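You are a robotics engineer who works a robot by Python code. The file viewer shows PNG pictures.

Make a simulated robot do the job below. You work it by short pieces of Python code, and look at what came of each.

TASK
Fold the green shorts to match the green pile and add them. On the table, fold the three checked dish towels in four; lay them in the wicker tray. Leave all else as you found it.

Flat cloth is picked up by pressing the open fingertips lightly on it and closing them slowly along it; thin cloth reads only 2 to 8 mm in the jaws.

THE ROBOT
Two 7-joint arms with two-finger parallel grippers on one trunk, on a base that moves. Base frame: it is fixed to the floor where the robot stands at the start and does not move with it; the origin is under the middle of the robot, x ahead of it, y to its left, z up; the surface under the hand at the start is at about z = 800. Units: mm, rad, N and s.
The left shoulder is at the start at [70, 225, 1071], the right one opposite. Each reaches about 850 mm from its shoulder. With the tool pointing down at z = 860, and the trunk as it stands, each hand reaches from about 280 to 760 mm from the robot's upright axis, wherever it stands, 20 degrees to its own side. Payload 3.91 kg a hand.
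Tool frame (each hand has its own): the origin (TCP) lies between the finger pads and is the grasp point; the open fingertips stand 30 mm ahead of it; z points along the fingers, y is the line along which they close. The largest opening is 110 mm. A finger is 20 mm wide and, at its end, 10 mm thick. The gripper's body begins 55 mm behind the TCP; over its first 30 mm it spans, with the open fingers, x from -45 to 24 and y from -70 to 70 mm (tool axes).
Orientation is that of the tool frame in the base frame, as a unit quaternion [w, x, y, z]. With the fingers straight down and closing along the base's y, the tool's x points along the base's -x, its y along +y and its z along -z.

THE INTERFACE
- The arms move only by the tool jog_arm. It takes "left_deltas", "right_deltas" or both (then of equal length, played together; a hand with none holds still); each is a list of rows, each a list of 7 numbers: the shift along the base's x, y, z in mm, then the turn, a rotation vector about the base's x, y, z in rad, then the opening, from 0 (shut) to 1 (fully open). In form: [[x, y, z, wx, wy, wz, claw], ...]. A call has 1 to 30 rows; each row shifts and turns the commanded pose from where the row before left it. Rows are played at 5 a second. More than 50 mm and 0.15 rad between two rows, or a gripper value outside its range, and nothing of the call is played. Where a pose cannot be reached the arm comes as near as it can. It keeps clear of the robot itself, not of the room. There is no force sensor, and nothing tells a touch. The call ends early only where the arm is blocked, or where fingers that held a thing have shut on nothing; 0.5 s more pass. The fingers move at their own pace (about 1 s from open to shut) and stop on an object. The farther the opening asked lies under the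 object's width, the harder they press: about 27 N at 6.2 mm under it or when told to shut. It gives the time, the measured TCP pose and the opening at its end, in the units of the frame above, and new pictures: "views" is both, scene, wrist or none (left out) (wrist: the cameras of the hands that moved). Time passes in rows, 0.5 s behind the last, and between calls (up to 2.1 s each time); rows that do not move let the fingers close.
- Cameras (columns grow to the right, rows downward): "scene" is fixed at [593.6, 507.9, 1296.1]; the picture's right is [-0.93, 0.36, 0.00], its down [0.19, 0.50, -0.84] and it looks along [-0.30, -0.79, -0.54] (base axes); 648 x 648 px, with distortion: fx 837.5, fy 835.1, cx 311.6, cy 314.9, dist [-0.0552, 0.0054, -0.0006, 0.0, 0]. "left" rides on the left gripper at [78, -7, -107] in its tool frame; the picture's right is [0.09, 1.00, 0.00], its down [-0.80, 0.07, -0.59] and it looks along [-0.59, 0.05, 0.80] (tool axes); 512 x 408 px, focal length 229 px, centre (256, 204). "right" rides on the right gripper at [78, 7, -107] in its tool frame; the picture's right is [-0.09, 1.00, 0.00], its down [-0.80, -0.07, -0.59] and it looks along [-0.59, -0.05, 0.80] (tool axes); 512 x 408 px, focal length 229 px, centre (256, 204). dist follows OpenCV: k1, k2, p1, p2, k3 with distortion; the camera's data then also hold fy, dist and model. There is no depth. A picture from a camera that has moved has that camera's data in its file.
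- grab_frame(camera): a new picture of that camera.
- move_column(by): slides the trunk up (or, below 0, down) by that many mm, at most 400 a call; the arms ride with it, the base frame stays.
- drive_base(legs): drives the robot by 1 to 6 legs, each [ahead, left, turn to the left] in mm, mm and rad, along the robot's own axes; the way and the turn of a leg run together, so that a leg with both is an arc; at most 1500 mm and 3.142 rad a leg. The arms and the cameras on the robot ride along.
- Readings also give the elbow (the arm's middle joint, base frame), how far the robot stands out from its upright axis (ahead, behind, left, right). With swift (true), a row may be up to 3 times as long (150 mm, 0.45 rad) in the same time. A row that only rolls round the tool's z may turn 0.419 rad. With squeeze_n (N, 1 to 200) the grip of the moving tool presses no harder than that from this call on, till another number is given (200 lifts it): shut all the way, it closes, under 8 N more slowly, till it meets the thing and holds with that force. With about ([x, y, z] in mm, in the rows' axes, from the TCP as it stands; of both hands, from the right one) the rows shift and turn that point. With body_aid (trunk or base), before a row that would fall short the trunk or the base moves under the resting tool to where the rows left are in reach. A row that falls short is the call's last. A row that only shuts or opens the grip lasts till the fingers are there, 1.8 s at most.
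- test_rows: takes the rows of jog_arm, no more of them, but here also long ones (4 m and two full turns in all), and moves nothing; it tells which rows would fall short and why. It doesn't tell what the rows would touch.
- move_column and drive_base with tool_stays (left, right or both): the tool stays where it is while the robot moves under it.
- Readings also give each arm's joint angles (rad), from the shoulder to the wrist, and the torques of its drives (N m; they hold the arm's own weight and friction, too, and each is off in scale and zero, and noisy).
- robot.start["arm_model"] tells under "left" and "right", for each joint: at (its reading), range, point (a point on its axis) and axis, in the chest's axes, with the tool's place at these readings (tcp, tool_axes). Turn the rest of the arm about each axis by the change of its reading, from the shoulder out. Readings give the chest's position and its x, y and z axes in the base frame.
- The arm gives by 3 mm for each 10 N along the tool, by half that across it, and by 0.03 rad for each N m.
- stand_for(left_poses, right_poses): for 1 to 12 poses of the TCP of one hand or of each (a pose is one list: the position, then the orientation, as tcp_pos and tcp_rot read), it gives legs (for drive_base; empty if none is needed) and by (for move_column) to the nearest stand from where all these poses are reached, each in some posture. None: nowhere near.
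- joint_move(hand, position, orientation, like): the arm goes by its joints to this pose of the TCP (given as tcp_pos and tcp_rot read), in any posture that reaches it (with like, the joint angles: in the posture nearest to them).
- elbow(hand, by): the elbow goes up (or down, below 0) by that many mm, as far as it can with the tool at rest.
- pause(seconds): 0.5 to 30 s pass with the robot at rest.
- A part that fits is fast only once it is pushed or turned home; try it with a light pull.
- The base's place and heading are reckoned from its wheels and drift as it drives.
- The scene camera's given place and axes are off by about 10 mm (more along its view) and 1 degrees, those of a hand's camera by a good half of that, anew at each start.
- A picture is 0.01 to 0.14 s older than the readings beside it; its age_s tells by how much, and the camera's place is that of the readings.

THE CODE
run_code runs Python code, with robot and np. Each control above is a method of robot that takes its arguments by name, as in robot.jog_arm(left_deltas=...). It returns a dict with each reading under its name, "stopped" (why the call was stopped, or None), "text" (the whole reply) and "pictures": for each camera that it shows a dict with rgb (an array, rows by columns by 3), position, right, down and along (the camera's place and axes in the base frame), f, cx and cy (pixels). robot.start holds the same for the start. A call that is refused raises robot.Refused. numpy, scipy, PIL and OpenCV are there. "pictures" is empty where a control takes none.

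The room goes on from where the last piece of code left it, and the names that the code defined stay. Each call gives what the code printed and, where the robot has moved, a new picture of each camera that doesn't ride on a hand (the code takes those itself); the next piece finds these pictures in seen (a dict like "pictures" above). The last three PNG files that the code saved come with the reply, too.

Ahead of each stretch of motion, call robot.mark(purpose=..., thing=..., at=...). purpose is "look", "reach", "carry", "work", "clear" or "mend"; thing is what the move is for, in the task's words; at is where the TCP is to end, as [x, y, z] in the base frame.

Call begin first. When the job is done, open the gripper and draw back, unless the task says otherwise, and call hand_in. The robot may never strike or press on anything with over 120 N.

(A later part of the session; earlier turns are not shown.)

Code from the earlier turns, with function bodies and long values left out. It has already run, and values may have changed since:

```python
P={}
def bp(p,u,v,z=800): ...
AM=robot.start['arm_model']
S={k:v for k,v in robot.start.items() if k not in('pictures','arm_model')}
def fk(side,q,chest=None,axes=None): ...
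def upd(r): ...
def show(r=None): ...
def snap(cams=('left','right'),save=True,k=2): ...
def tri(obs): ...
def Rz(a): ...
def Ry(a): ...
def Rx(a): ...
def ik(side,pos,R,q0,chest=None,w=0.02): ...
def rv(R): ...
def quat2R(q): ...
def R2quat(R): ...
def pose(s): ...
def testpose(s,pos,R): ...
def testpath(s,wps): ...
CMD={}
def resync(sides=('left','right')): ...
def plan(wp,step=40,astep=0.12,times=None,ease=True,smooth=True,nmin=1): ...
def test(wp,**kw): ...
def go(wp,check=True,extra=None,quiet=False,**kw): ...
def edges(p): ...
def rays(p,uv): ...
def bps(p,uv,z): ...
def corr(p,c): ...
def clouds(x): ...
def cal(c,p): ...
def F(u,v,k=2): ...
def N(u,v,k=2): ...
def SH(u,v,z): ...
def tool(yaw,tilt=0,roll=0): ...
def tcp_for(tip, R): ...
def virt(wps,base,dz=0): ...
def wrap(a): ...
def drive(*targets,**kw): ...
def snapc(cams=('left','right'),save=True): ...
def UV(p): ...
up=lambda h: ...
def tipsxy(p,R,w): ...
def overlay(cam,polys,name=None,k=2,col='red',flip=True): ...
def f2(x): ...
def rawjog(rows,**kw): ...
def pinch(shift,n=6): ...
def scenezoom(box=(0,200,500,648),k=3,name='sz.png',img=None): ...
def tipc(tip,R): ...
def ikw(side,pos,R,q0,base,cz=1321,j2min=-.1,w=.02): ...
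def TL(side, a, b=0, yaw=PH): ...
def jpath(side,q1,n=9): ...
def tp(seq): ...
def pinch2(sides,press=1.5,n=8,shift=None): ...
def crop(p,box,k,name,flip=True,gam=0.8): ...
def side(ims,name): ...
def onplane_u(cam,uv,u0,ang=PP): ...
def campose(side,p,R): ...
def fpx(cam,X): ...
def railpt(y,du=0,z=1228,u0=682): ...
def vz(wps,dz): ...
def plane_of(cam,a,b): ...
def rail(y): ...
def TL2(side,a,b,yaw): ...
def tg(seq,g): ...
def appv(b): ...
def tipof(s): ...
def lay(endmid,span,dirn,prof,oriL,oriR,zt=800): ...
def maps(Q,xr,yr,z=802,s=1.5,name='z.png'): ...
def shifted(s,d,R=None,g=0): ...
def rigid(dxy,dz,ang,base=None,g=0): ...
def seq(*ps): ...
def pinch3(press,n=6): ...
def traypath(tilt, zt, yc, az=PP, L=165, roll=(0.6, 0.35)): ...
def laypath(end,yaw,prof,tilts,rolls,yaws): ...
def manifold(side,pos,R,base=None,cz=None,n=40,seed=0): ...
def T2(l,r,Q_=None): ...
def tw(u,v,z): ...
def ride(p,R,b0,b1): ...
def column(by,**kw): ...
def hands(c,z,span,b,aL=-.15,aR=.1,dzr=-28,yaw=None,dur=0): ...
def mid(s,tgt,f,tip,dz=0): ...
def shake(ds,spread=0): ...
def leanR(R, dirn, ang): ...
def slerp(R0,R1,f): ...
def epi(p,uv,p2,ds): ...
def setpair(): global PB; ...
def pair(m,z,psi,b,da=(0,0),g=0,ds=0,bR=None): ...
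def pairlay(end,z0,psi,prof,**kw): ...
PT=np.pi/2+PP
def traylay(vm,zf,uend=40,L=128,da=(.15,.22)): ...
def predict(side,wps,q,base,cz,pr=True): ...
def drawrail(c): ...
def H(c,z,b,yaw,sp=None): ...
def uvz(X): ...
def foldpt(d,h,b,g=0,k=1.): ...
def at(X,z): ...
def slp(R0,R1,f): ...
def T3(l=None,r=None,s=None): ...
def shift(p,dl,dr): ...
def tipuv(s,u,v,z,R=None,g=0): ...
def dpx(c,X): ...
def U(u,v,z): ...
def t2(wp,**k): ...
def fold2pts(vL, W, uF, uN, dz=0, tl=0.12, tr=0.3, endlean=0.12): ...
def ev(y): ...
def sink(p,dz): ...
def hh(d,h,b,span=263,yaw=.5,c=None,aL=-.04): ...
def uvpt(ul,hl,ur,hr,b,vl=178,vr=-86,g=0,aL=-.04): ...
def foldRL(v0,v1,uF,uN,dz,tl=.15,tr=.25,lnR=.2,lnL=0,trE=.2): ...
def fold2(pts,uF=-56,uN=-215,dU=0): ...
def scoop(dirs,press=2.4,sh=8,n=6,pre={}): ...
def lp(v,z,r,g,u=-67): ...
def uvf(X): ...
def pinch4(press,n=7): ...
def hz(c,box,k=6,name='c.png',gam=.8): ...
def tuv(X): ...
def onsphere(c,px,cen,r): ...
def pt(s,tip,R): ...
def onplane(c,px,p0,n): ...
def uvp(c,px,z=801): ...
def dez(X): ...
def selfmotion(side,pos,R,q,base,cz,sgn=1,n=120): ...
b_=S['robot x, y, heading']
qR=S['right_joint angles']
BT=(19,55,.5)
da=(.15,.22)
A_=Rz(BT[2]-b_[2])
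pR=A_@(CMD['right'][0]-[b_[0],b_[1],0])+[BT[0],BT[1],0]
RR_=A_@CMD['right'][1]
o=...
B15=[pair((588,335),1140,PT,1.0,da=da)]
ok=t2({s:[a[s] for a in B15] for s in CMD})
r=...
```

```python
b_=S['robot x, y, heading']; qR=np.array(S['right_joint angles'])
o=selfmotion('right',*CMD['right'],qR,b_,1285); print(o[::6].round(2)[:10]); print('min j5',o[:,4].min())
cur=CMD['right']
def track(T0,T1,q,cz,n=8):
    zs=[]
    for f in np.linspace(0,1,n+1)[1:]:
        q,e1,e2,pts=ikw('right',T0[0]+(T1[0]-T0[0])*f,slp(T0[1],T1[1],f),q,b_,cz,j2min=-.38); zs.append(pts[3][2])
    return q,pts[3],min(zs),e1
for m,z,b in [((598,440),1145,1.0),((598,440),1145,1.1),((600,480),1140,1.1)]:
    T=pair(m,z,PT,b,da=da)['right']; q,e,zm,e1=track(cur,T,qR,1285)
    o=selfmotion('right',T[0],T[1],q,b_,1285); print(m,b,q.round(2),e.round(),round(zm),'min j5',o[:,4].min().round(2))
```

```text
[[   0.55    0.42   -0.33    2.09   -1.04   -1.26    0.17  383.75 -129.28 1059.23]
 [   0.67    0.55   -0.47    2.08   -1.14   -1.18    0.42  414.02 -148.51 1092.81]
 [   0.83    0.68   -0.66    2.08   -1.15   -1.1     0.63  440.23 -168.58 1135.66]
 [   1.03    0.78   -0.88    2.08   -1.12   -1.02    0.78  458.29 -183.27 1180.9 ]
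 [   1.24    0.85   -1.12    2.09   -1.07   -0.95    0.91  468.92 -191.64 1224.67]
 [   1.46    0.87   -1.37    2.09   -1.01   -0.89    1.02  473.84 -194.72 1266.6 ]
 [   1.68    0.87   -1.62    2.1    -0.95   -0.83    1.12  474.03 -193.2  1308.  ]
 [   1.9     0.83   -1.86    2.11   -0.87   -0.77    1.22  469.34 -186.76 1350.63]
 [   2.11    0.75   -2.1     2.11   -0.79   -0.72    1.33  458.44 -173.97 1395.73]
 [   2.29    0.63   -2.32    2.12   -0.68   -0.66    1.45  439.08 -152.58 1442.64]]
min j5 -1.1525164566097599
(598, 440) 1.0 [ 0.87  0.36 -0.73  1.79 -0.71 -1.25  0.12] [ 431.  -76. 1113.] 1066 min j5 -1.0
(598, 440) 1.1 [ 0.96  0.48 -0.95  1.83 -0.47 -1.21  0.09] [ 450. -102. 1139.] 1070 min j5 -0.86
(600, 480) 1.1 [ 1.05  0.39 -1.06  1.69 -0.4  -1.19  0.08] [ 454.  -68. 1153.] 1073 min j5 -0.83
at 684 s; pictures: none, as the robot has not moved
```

```python
r=upd(robot.elbow(hand='right',by=260)); print(r['stopped'],S['right_elbow'],S['right_joint angles'],S['right_grip_width'],pose('right')[0]-CMD['right'][0])
print(r['text'][:300])
if S['right_elbow'][2]>1200:
    column(-150); print(S['left_elbow'],S['right_elbow'])
Q=snapc(['left','right'],True)
```

```text
None [471.0, -194.0, 1318.0] [1.74, 0.869, -1.667, 2.117, -0.953, -0.82, 1.157] 2.0 [ 0.164 -0.503 -0.065]
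time_s: 686.1
left_tcp_pos: [555.1, 414.6, 1155.0]
left_tcp_rot: [0.302, 0.571, 0.664, 0.376]
left_grip_width: 3.2
left_joint angles: [2.122, 0.506, -2.185, 1.798, -0.532, -0.419, 0.852]
left_joint torques: [16.14, 0.46, 7.13, -3.95, 1.11, -0.92, 0.04]
left_elbow: [106.0, 516.0, 1416.0]
right_tcp_po
chest [18.5, 57.3, 1133.6] stopped None [('left', array([ 0.9, -1.4,  0.1])), ('right', array([-0.7, -0. ,  0.4]))]
[107.0, 515.0, 1266.0] [471.0, -193.0, 1168.0]
at 689 s; pictures: scene, left.png, right.png
```

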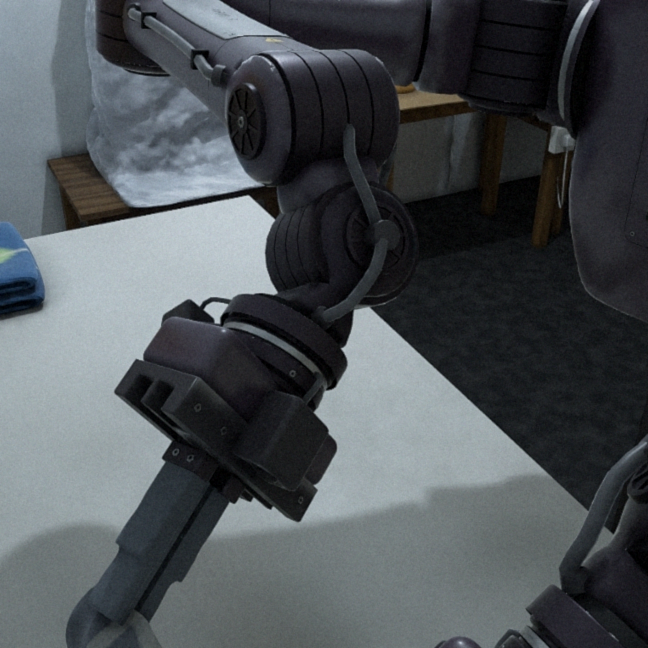

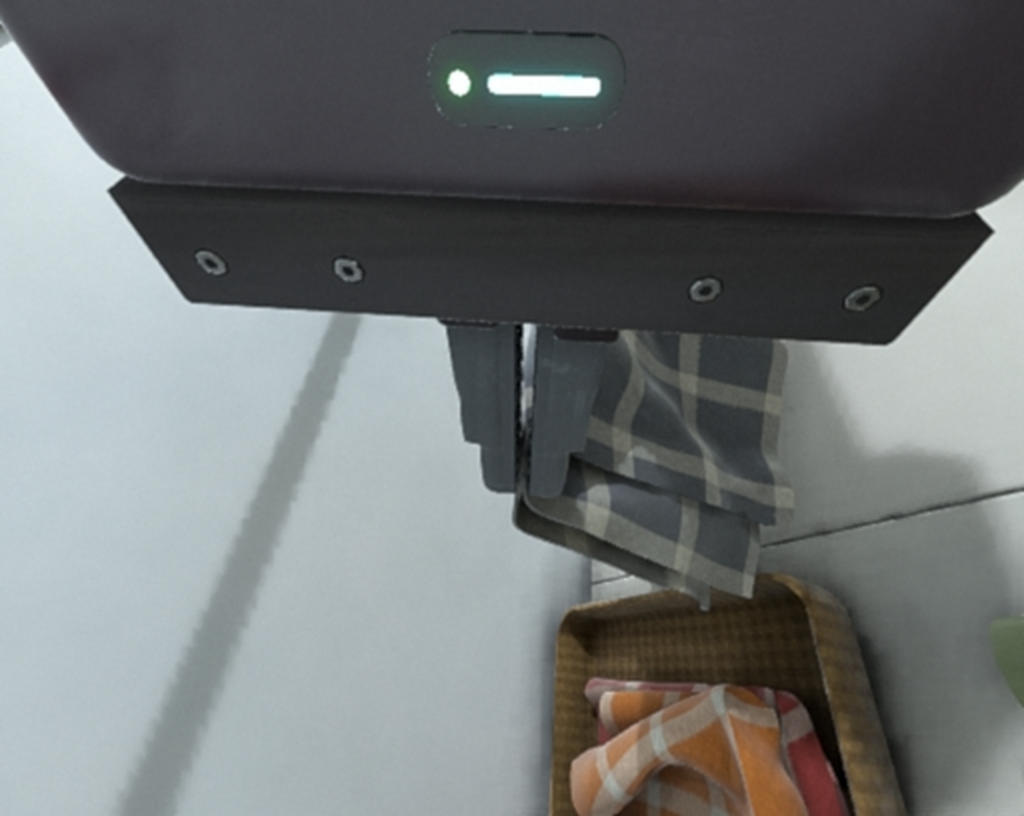

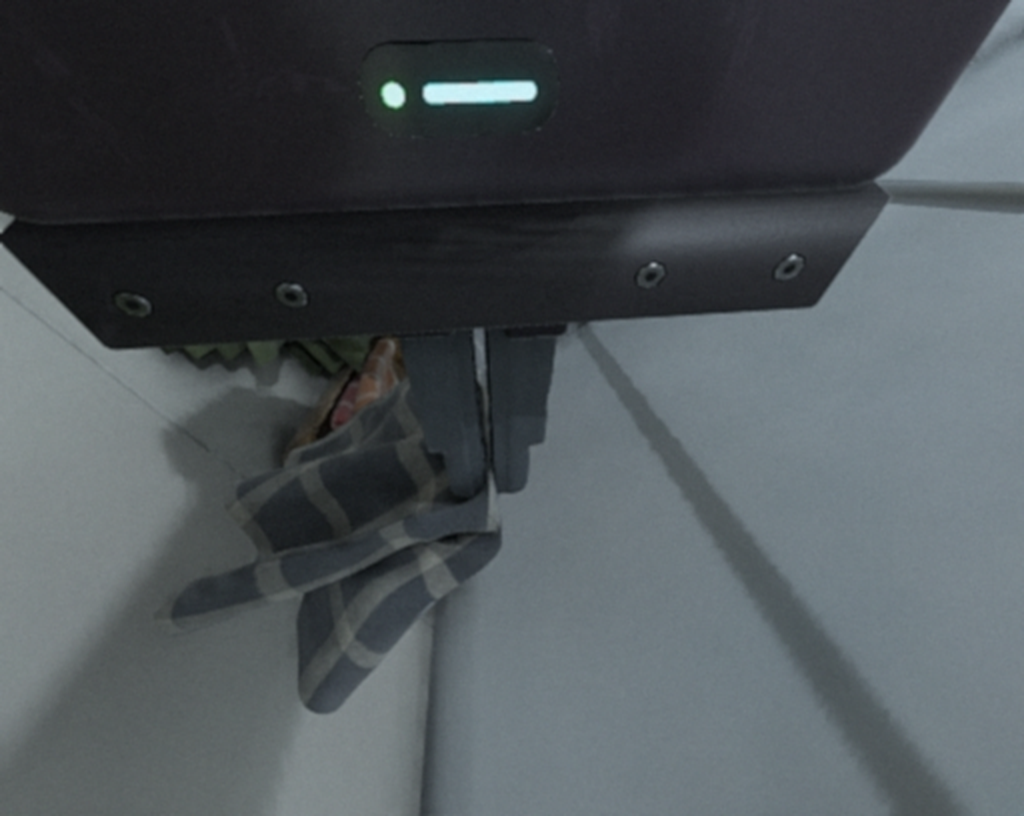

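```python
for px,z in [((590,682),812),((587,695),812),((558,650),830),((552,800),830),((620,598),830),((740,577),830),((815,620),830),((862,790),830),((575,770),843),((720,692),845),((650,740),848),((605,705),822)]:
    print(px,tuv(bp(Q['left'],*F(*px),z=z)))
print('tips',tuv(tipof('left')),tuv(tipof('right')))
for px,r in [((165,615),141),((322,708),143),((232,497),160)]: print(px,tuv(onsphere('right',px,tipof('right'),r)))
for px,r in [((793,518),148),((752,596),138),((708,608),135)]: print(px,tuv(onsphere('left',px,tipof('left'),r)))
```

```text
(590, 682) [179.  42. 812.]
(587, 695) [182.  50. 812.]
(558, 650) [194.  24. 830.]
(552, 800) [194. 110. 830.]
(620, 598) [127.  -6. 830.]
(740, 577) [ 36.  -8. 830.]
(815, 620) [  3.  15. 830.]
(862, 790) [ -0.  74. 830.]
(575, 770) [154.  90. 843.]
(720, 692) [ 45.  46. 845.]
(650, 740) [ 88.  69. 848.]
(605, 705) [151.  55. 822.]
tips [  0.  -5. 989.] [   0. -178.  991.]
(165, 615) [ -17. -173.  851.]
(322, 708) [  58. -180.  860.]
(232, 497) [ -23. -105.  850.]
(793, 518) [ -5. -27. 842.]
(752, 596) [ 16.   8. 852.]
(708, 608) [ 35.  13. 860.]
at 689 s; pictures: none, as the robot has not moved
```

```python
PB['dz']=-10
B2=[pair(tw(85,-25,0),1010,PT,1.04,da=da),pair(tw(135,70,0),1012,PT,1.1,da=da)]
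PB['dz']=-20
B2+=[pair(tw(164,142,0),1000,PT,1.15,da=da)]
prof=[(162,975,1.1,-20),(134,966,1.0,-20),(102,944,.85,-18),(72,911,.66,-14),(52,882,.5,-10),(42,863,.4,-8)]
TLs=[]
for u,z,b,dz in prof:
    PB['dz']=dz; TLs.append(pair(tw(u,142,0),z,PT,b,da=da))
print(t2({s:[a[s] for a in B2+TLs] for s in CMD}))
el=predict('left',[a['left'] for a in B2+TLs],S['left_joint angles'],S['robot x, y, heading'],S['chest position'][2])
```

```text
ok
left [ 631.  491. 1020.] [ 2.01  0.41 -2.22  1.37 -0.38 -0.19  0.7 ] 0.0 [ 140.  503. 1244.]
left [ 670.  591. 1021.] [ 1.86  0.35 -2.26  0.95 -0.2   0.05  0.58] 0.0 [ 163.  500. 1205.]
left [ 690.  665. 1002.] [ 1.61  0.19 -2.26  0.34 -0.06  0.34  0.55] 0.1 [ 205.  467. 1133.]
left [689. 665. 979.] [ 1.52  0.1  -2.31  0.16 -0.06  0.44  0.6 ] 0.2 [ 217.  446. 1108.]
left [663. 662. 972.] [ 1.7   0.26 -2.35  0.56 -0.15  0.33  0.58] 0.0 [ 188.  486. 1159.]
left [633. 659. 955.] [ 1.77  0.3  -2.4   0.68 -0.26  0.37  0.58] 0.0 [ 178.  493. 1179.]
left [608. 656. 928.] [ 1.78  0.25 -2.48  0.65 -0.39  0.51  0.58] 0.0 [ 187.  483. 1181.]
left [592. 655. 903.] [ 1.71  0.16 -2.57  0.48 -0.48  0.69  0.56] 0.0 [ 206.  463. 1161.]
left [585. 654. 887.] [ 1.58  0.05 -2.57  0.21 -0.64  0.83  0.42] 2.9 [ 224.  437. 1122.]
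at 689 s; pictures: scene
```

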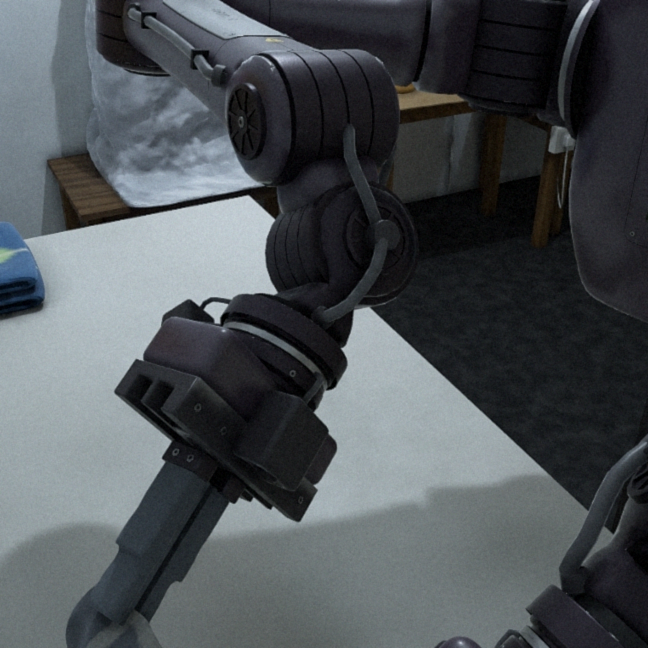

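```python
go({s:[a[s] for a in B2] for s in CMD},step=28,astep=.1)
print(S['left_elbow'],S['right_elbow'])
Q=snapc(['left','right'],True)
```

```text
left 12 rows; at [ 692.9  665.6 1001.5] err [ 2.6  0.5 -0.7] rot [ 0.001 -0.003 -0.002] w 3.2 q [1.627, 0.244, -2.105, 0.436, -0.14, 0.278, 0.398]
right 12 rows; at [ 711.9  482.3 1020.9] err [-0.4 -0.6 -0.1] rot [-0.002  0.004 -0.001] w 2.2 q [1.644, 0.024, -1.74, 0.815, -0.504, -0.56, 0.665]
[195.0, 479.0, 1140.0] [441.0, 51.0, 1153.0]
at 693 s; pictures: scene, left.png, right.png
```

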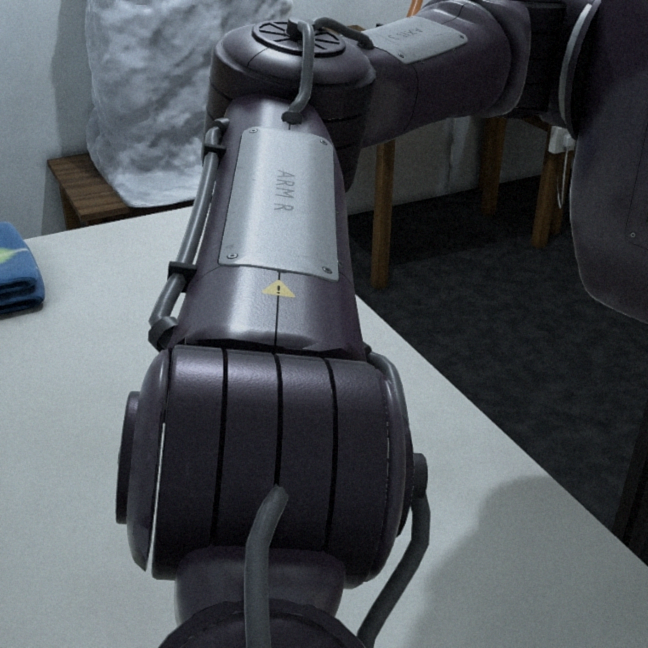

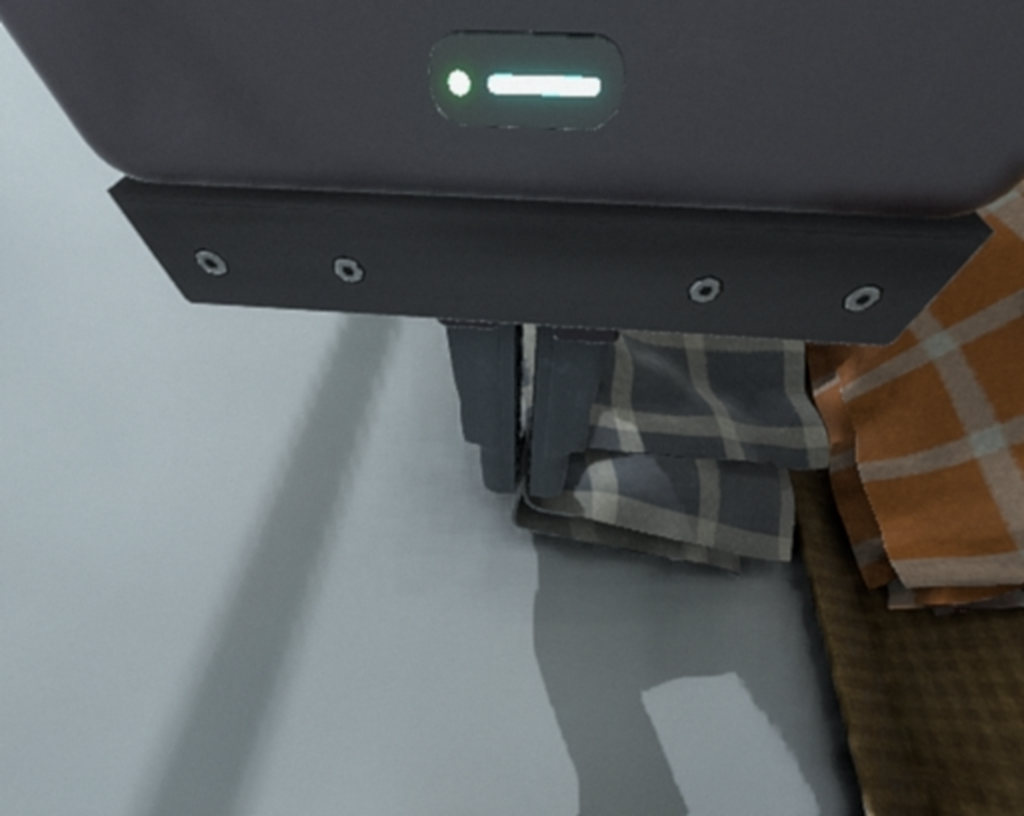

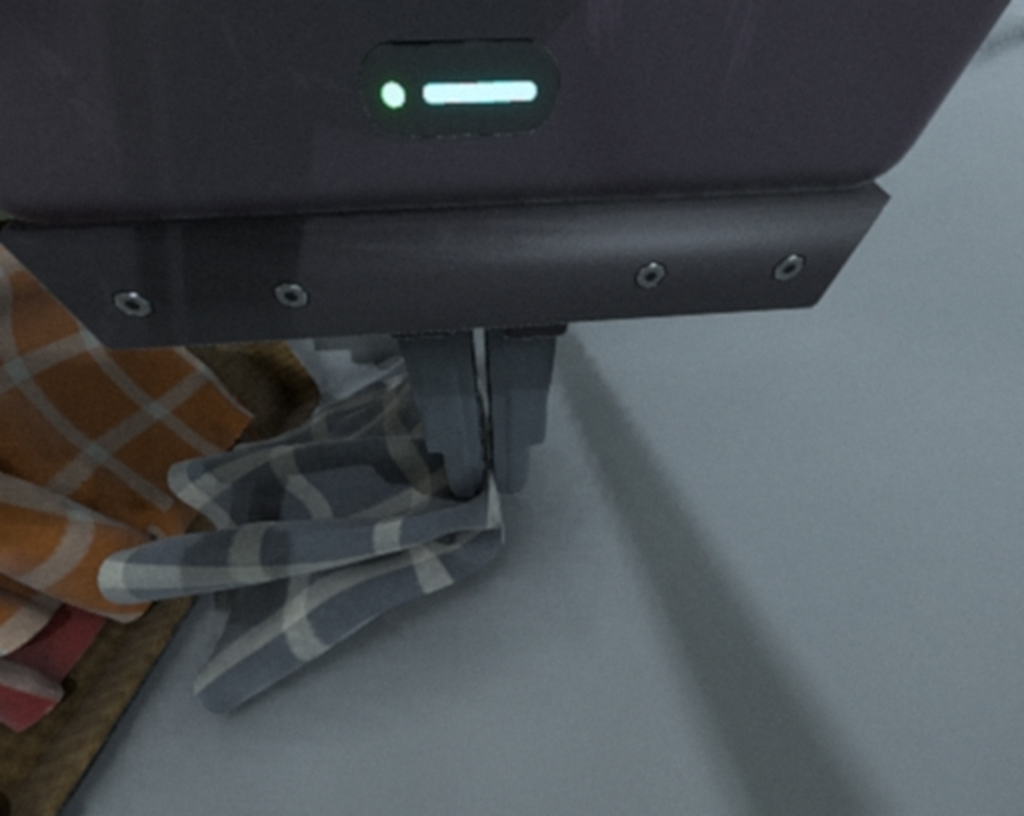

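```python
print('tips',tuv(tipof('left')),tuv(tipof('right')))
for px,r in [((105,580),141),((215,705),143),((172,480),160)]: print(px,tuv(onsphere('right',px,tipof('right'),r)))
for px,r in [((828,462),148),((790,560),138),((738,570),135)]: print(px,tuv(onsphere('left',px,tipof('left'),r)))
for px,z in [((135,615),838),((30,650),825),((20,725),812),((80,545),850)]: print('stack',px,tuv(bp(Q['right'],*F(*px),z=z)))
```

```text
tips [164. 228. 990.] [ 164.   56. 1010.]
(105, 580) [141.  55. 871.]
(215, 705) [202.  41. 873.]
(172, 480) [135. 113. 864.]
(828, 462) [157. 191. 847.]
(790, 560) [181. 231. 853.]
(738, 570) [203. 232. 861.]
stack (135, 615) [170.  75. 838.]
stack (30, 650) [152.  53. 825.]
stack (20, 725) [171.  39. 812.]
stack (80, 545) [131.  75. 850.]
at 693 s; pictures: none, as the robot has not moved
```

```python
def tl_(u,z,b,dz,v=142):
    PB['dz']=dz; return pair(tw(u,v,0),z,PT,b,da=da)
TL1=[tl_(159,970,1.12,-16),tl_(130,961,1.02,-16),tl_(104,942,.88,-16)]
print(t2({s:[a[s] for a in TL1] for s in CMD}))
go({s:[a[s] for a in TL1] for s in CMD},step=18,astep=.09)
Q=snapc(['left','right'],True)
```

```text
ok
left 6 rows; at [635.6 658.5 952.9] err [ 0.8 -0.8 -0.2] rot [ 0.003 -0.005 -0.001] w 3.0 q [1.742, 0.386, -2.161, 0.749, -0.384, 0.253, 0.374]
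right 6 rows; at [655.2 477.3 967.2] err [-1.2  0.3  0. ] rot [-0.001 -0.003 -0.001] w 2.0 q [1.585, 0.049, -1.611, 0.923, -0.728, -0.545, 0.826]
at 696 s; pictures: scene, left.png, right.png
```

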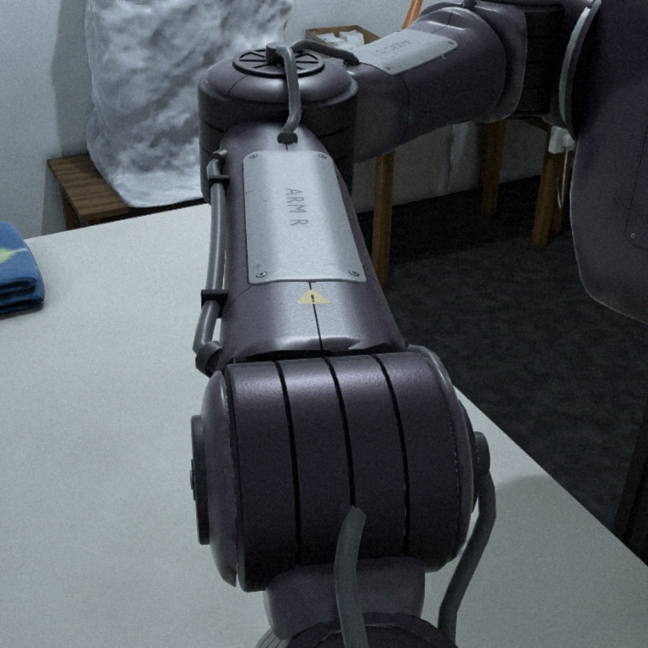

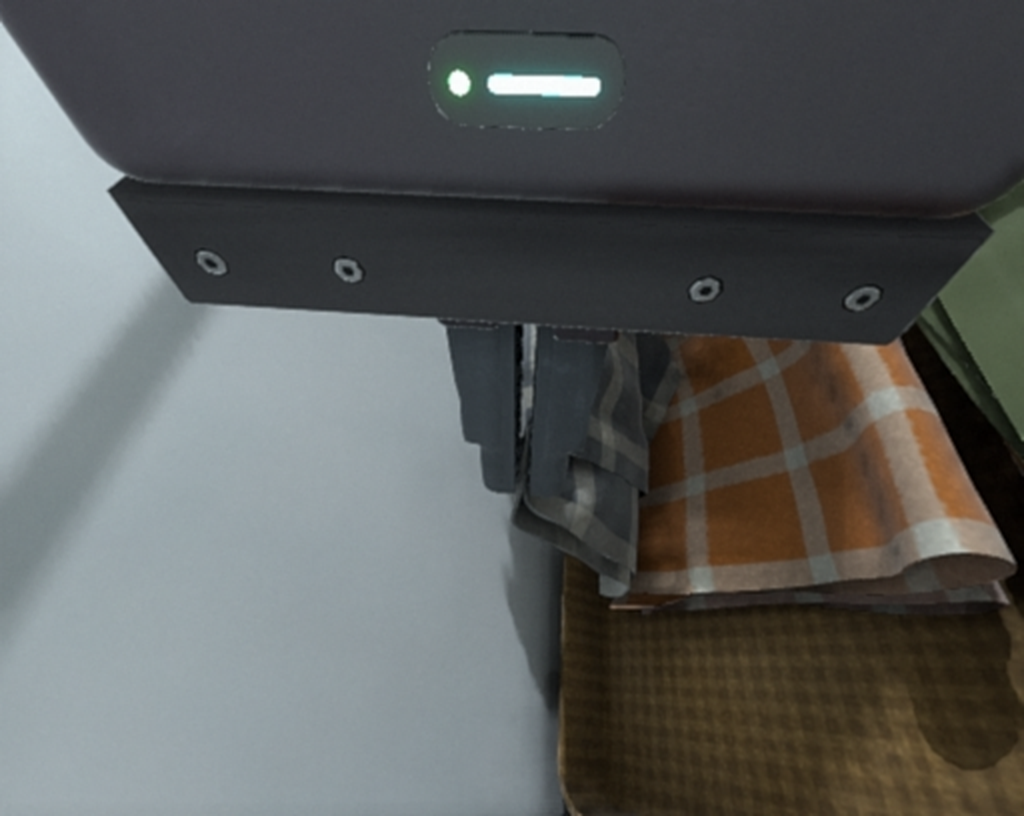

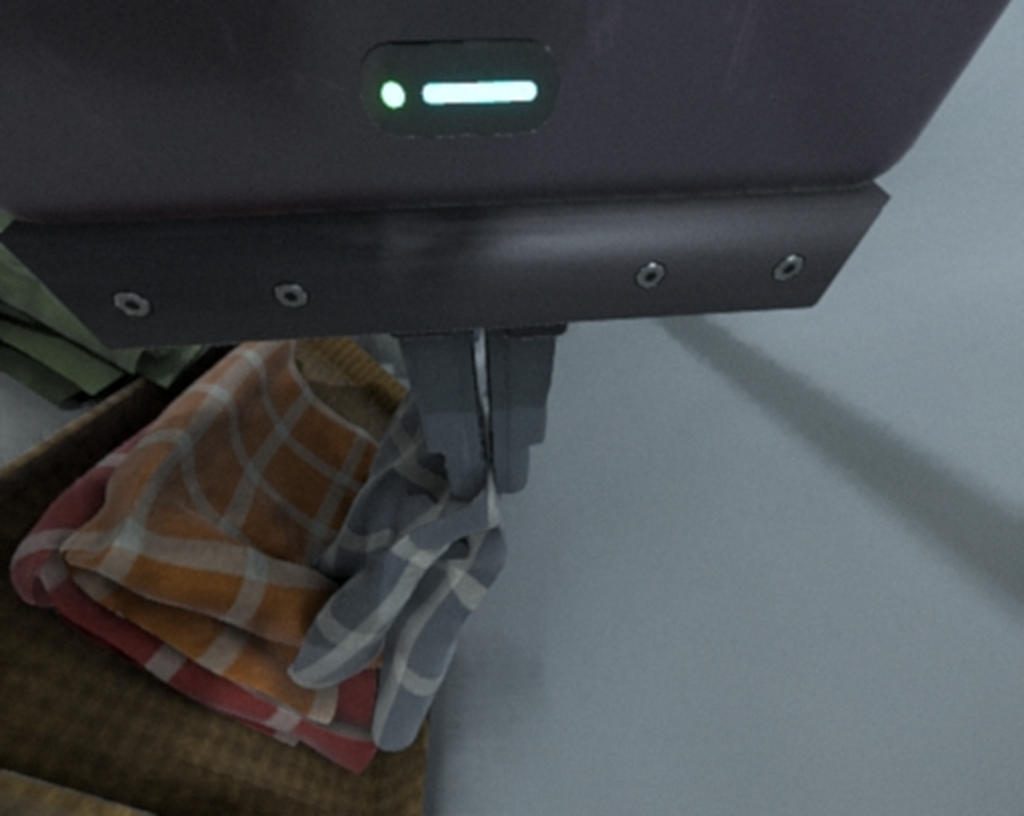

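```python
print('tips',tuv(tipof('left')),tuv(tipof('right')))
for px,z in [((305,682),838),((395,748),835),((318,562),822),((340,610),845)]: print(px,tuv(bp(Q['right'],*F(*px),z=z)))
for px,z in [((612,592),825),((645,490),830),((655,420),822)]: print(px,tuv(bp(Q['left'],*F(*px),z=z)))
crop(P['right'],(240,400,540,780),3,'c.png',gam=.7); crop(P['left'],(490,330,720,620),4,'d.png',gam=.6)
```

```text
tips [104. 228. 934.] [104.  56. 950.]
(305, 682) [122.  44. 838.]
(395, 748) [172.  38. 835.]
(318, 562) [116. 113. 822.]
(340, 610) [124.  74. 845.]
(612, 592) [162. 241. 825.]
(645, 490) [134. 193. 830.]
(655, 420) [130. 148. 822.]
at 696 s; pictures: c.png, d.png
```

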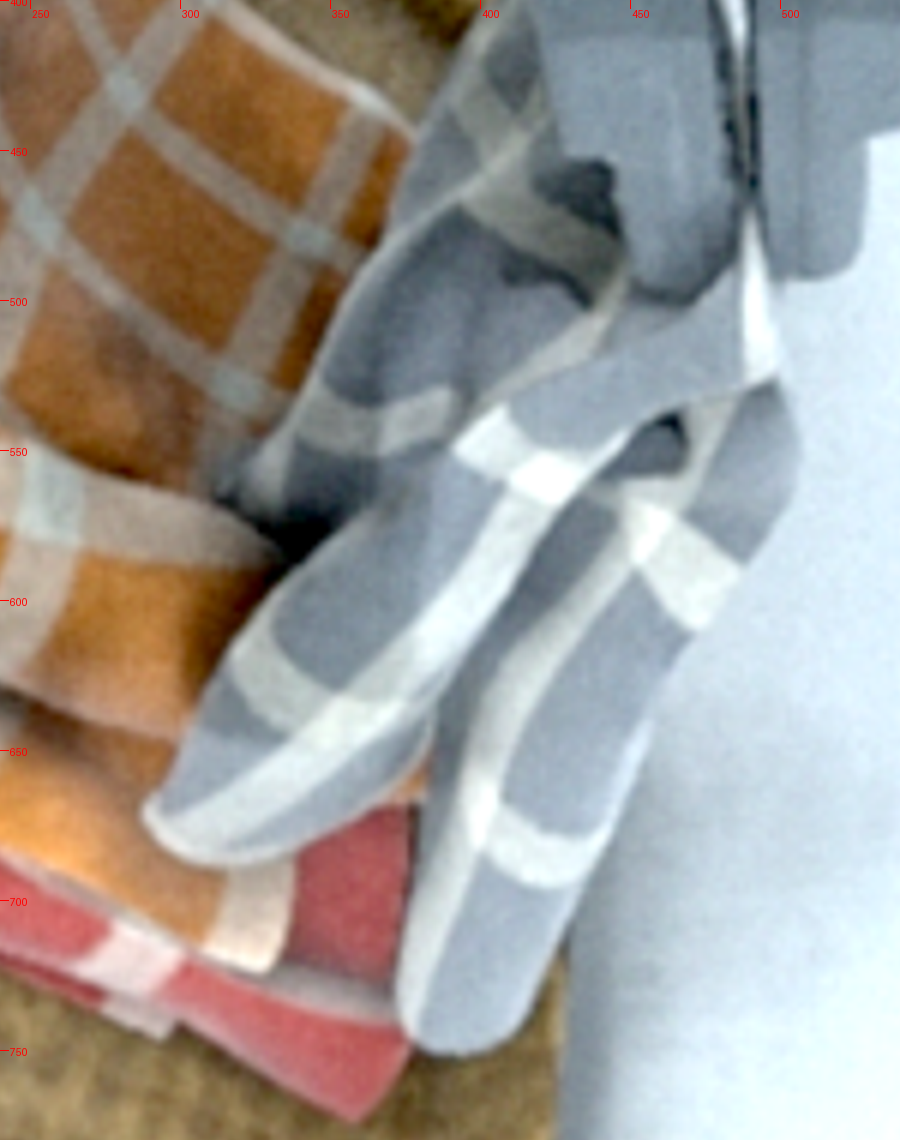

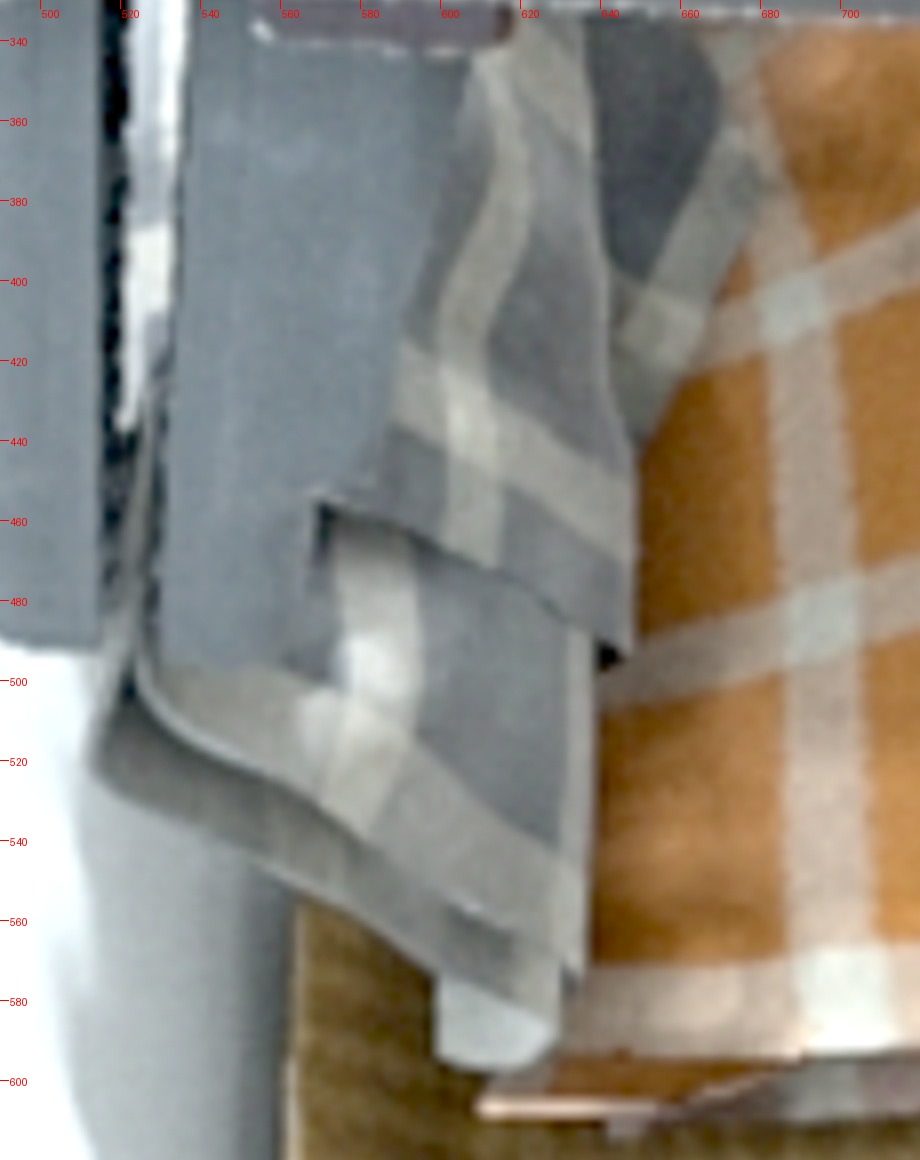

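```python
def simswing(path,om,tau,flare=-23,L=139,zc=840,zeta=.06):
    # path: list of (u,z) at 0.2 s spacing
    dt=.002; T=np.arange(0,.2*(len(path)-1)+.8,dt); P_=np.array(path,float); tt=np.arange(len(path))*.2
    cu=np.interp(T,tt,P_[:,0]); cz=np.interp(T,tt,P_[:,1])
    def f2(c):
        for k in range(2):
            o=c.copy()
            for i in range(1,len(c)): o[i]=o[i-1]+(c[i]-o[i-1])*dt/tau
            c=o
        return c
    hu,hz_=f2(cu),f2(cz); a=np.gradient(np.gradient(hu,dt),dt); x=v=0
    for i in range(len(T)):
        v+=dt*(-om*om*x-2*zeta*om*v-1.5*a[i]); x+=dt*v
        tu=hu[i]+flare+x
        if tu>182: x=182-hu[i]-flare; v=min(v,0)
        tz=hz_[i]-np.sqrt(max(L*L-(flare+x)**2,1))
        if tz<zc: return round(hu[i]+flare+x),round(hu[i]),round(hu.max())
    return None
cands={'a':[(95,1005),(130,1005),(168,1005),(152,962),(118,940),(85,915)],
 'b':[(120,1005),(168,1005),(152,962),(118,940),(85,915)],
 'c':[(120,1005),(168,998),(140,960),(105,935),(75,910)],
 'd':[(100,1005),(125,1005),(170,995),(145,955),(110,932),(80,910)],
 'e':[(120,1003),(169,1000),(165,955),(130,940),(95,920)],
 'f':[(78,1005),(122,1005),(170,995),(150,952),(115,932),(80,910)]}
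for k,p in cands.items(): print(k,[simswing(p,om,tau) for tau in (.04,.07) for om in (9,11.5,14)])
```

```text
a [(175, 158, 163), (166, 158, 163), (147, 158, 163), (179, 155, 158), (157, 156, 158), (141, 156, 158)]
b [(169, 158, 162), (179, 157, 162), (173, 158, 162), (163, 156, 158), (168, 155, 158), (159, 156, 158)]
c [(162, 153, 160), (176, 152, 160), (173, 152, 160), (157, 151, 155), (164, 150, 155), (158, 150, 155)]
d [(179, 158, 163), (174, 158, 163), (164, 159, 163), (171, 155, 157), (165, 155, 157), (154, 156, 157)]
e [(158, 166, 166), (174, 166, 166), (177, 166, 166), (155, 164, 164), (166, 164, 164), (165, 164, 164)]
f [(179, 161, 163), (179, 161, 163), (159, 161, 163), (182, 157, 158), (168, 158, 158), (151, 158, 158)]
at 696 s; pictures: none, as the robot has not moved
```

```python
def tl2(u,z,b,dpsi=0,dz=-16,v=140):
    PB['dz']=dz; return pair(tw(u,v,0),z,PT+dpsi,b,da=da)
robot.mark(purpose='mend',thing='grey checked dish towel',at=tw(100,54,1020).tolist())
S0=tl2(98,999,1.1,.03)
go({s:[S0[s]] for s in CMD},step=20,astep=.1)
upd(robot.pause(seconds=1.5))
SW=[tl2(121,998,1.12,.05),tl2(163,988,1.14,.08),tl2(141,949,1.1,.06),tl2(108,926,.97,.03),tl2(84,908,.84,.01)]
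def rowsof(seq):
    rows={}
    for s in CMD:
        p0,R0=CMD[s]; rr=[]
        for a in seq:
            p,R,g=a[s]; rr.append([float(x) for x in np.r_[p-p0,rv(R@R0.T),g]]); p0,R0=p,R
        rows[s]=rr
    return rows
rw=rowsof(SW)
for s in rw: print([(round(np.linalg.norm(r[:3]),1),round(np.linalg.norm(r[3:6]),3)) for r in rw[s]])
print(robot.test_rows(left_deltas=rw['left'],right_deltas=rw['right'])['text'][:300])
Q=snapc(['left','right'],True)
```

```text
left 4 rows; at [ 623.   654.6 1004.1] err [-0.1 -0.6 -0.5] rot [-0.005 -0.003 -0.002] w 3.2 q [1.805, 0.588, -2.086, 1.056, -0.243, 0.021, 0.363]
right 4 rows; at [ 649.7  473.5 1019. ] err [-0.8 -0.2 -0.2] rot [-0.     0.002 -0.002] w 2.0 q [1.674, 0.119, -1.698, 1.112, -0.639, -0.681, 0.806]
[(np.float64(21.1), np.float64(0.028)), (np.float64(40.7), np.float64(0.036)), (np.float64(42.8), np.float64(0.045)), (np.float64(34.7), np.float64(0.133)), (np.float64(24.9), np.float64(0.132))]
[(np.float64(24.8), np.float64(0.028)), (np.float64(46.0), np.float64(0.036)), (np.float64(44.7), np.float64(0.045)), (np.float64(39.6), np.float64(0.133)), (np.float64(28.3), np.float64(0.132))]
every row is in reach
at 699 s; pictures: scene, left.png, right.png
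```

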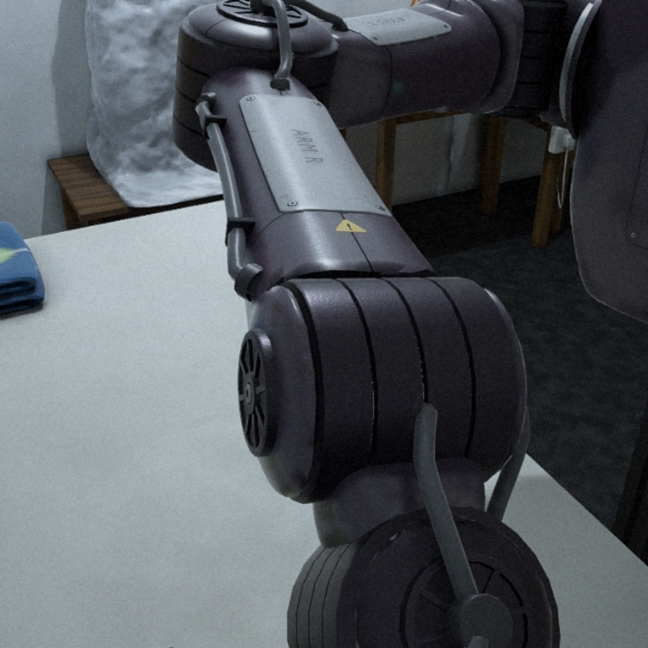

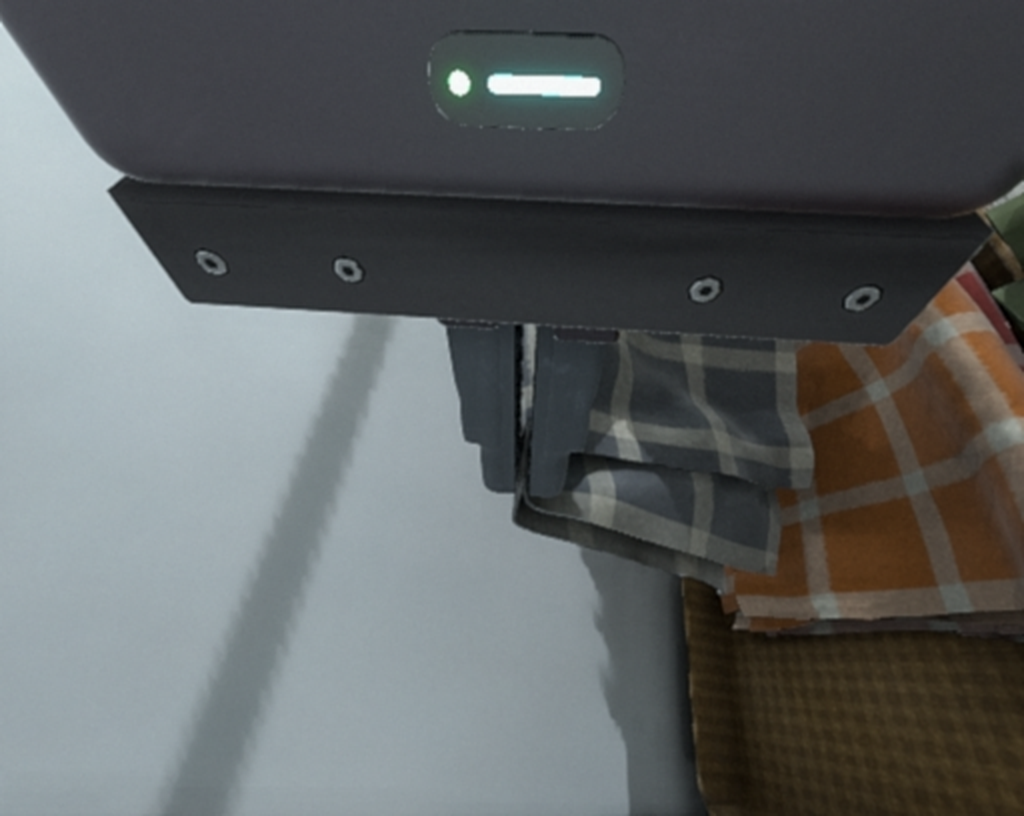

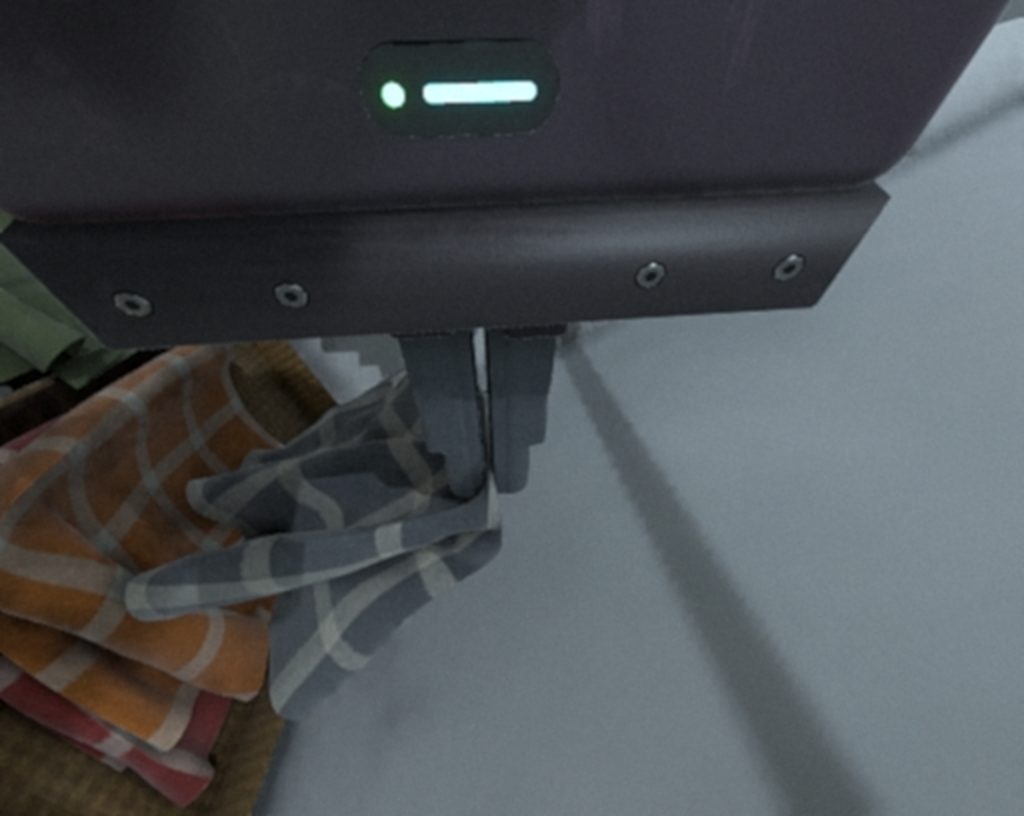

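```python
def tl2(u,z,b,dpsi=0,dz=-16,v=140,aR=.22):
    PB['dz']=dz; return pair(tw(u,v,0),z,PT+dpsi,b,da=(.15,aR))
SW=[tl2(121,998,1.12,.05,aR=.16),tl2(163,988,1.14,.08,aR=.12),tl2(141,949,1.1,.06,aR=.1),tl2(108,926,.97,.03,aR=.1),tl2(84,908,.84,.01,aR=.1)]
rw=rowsof(SW)
for s in rw: print([(float(round(np.linalg.norm(r[:3]),1)),float(round(np.linalg.norm(r[3:6]),3))) for r in rw[s]])
t=robot.test_rows(left_deltas=rw['left'],right_deltas=rw['right'])['text']; print(t[:300])
if 'every row is in reach' in t and 'short' not in t:
    robot.mark(purpose='carry',thing='grey checked dish towel',at=tw(38,54,890).tolist())
    t0=S['time_s']; rawjog(rw); print(S['time_s']-t0)
    Q=snapc(['left','right'],True)
```

```text
[(21.1, 0.028), (40.7, 0.036), (42.8, 0.045), (34.7, 0.133), (24.9, 0.132)]
[(24.1, 0.047), (45.4, 0.027), (44.7, 0.056), (39.4, 0.133), (28.1, 0.132)]
every row is in reach
left at [615.8 654.  919.9] err [ 0.7 -1.  -0.1] w 3.0 stopped None
right at [636.  476.3 935.1] err [-1.   0.2  0.2] w 2.0 stopped None
1.900000000000091
at 701 s; pictures: scene, left.png, right.png
```

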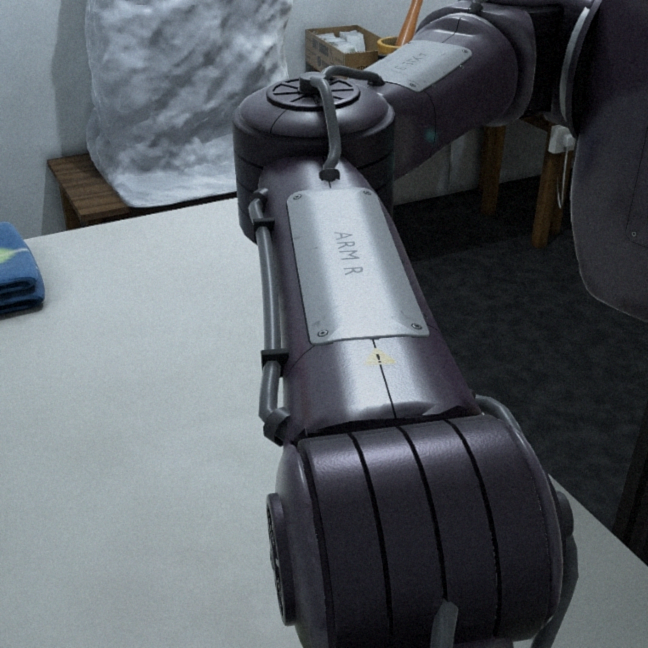

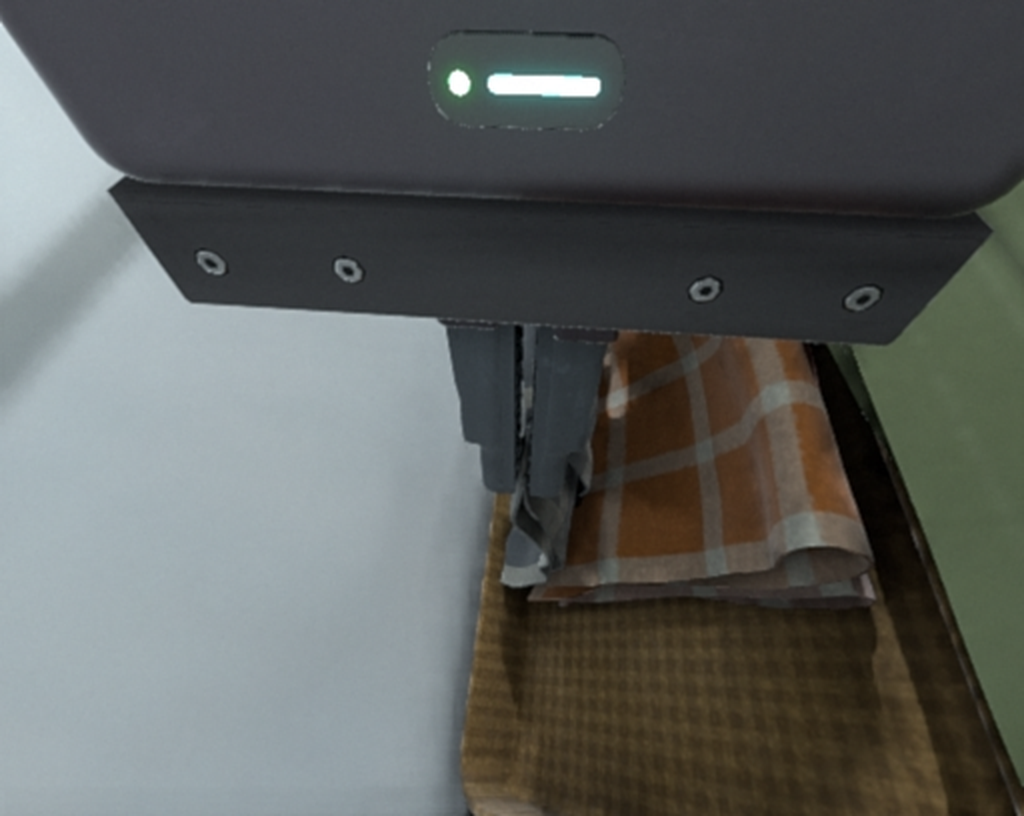

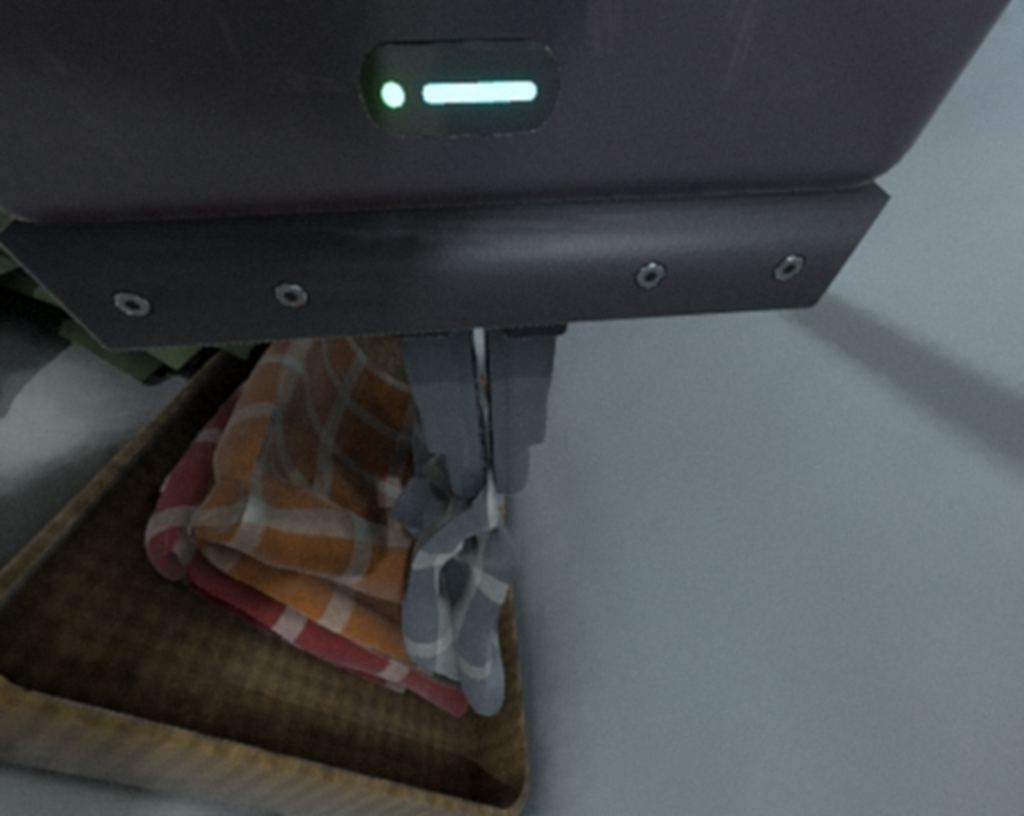

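```python
import inspect
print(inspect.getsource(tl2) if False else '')
show()
Q=snapc(['left','right','scene'],True)
print({s:(np.round(CMD[s][0]),) for s in CMD})
```

```text
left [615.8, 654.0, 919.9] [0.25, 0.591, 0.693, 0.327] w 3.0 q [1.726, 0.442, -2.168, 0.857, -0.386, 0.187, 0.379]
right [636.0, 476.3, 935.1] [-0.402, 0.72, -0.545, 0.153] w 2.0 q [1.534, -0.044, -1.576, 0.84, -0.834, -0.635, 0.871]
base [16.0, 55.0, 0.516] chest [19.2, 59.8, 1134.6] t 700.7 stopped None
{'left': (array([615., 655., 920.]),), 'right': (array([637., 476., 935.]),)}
at 701 s; pictures: left.png, right.png, scene.png
```

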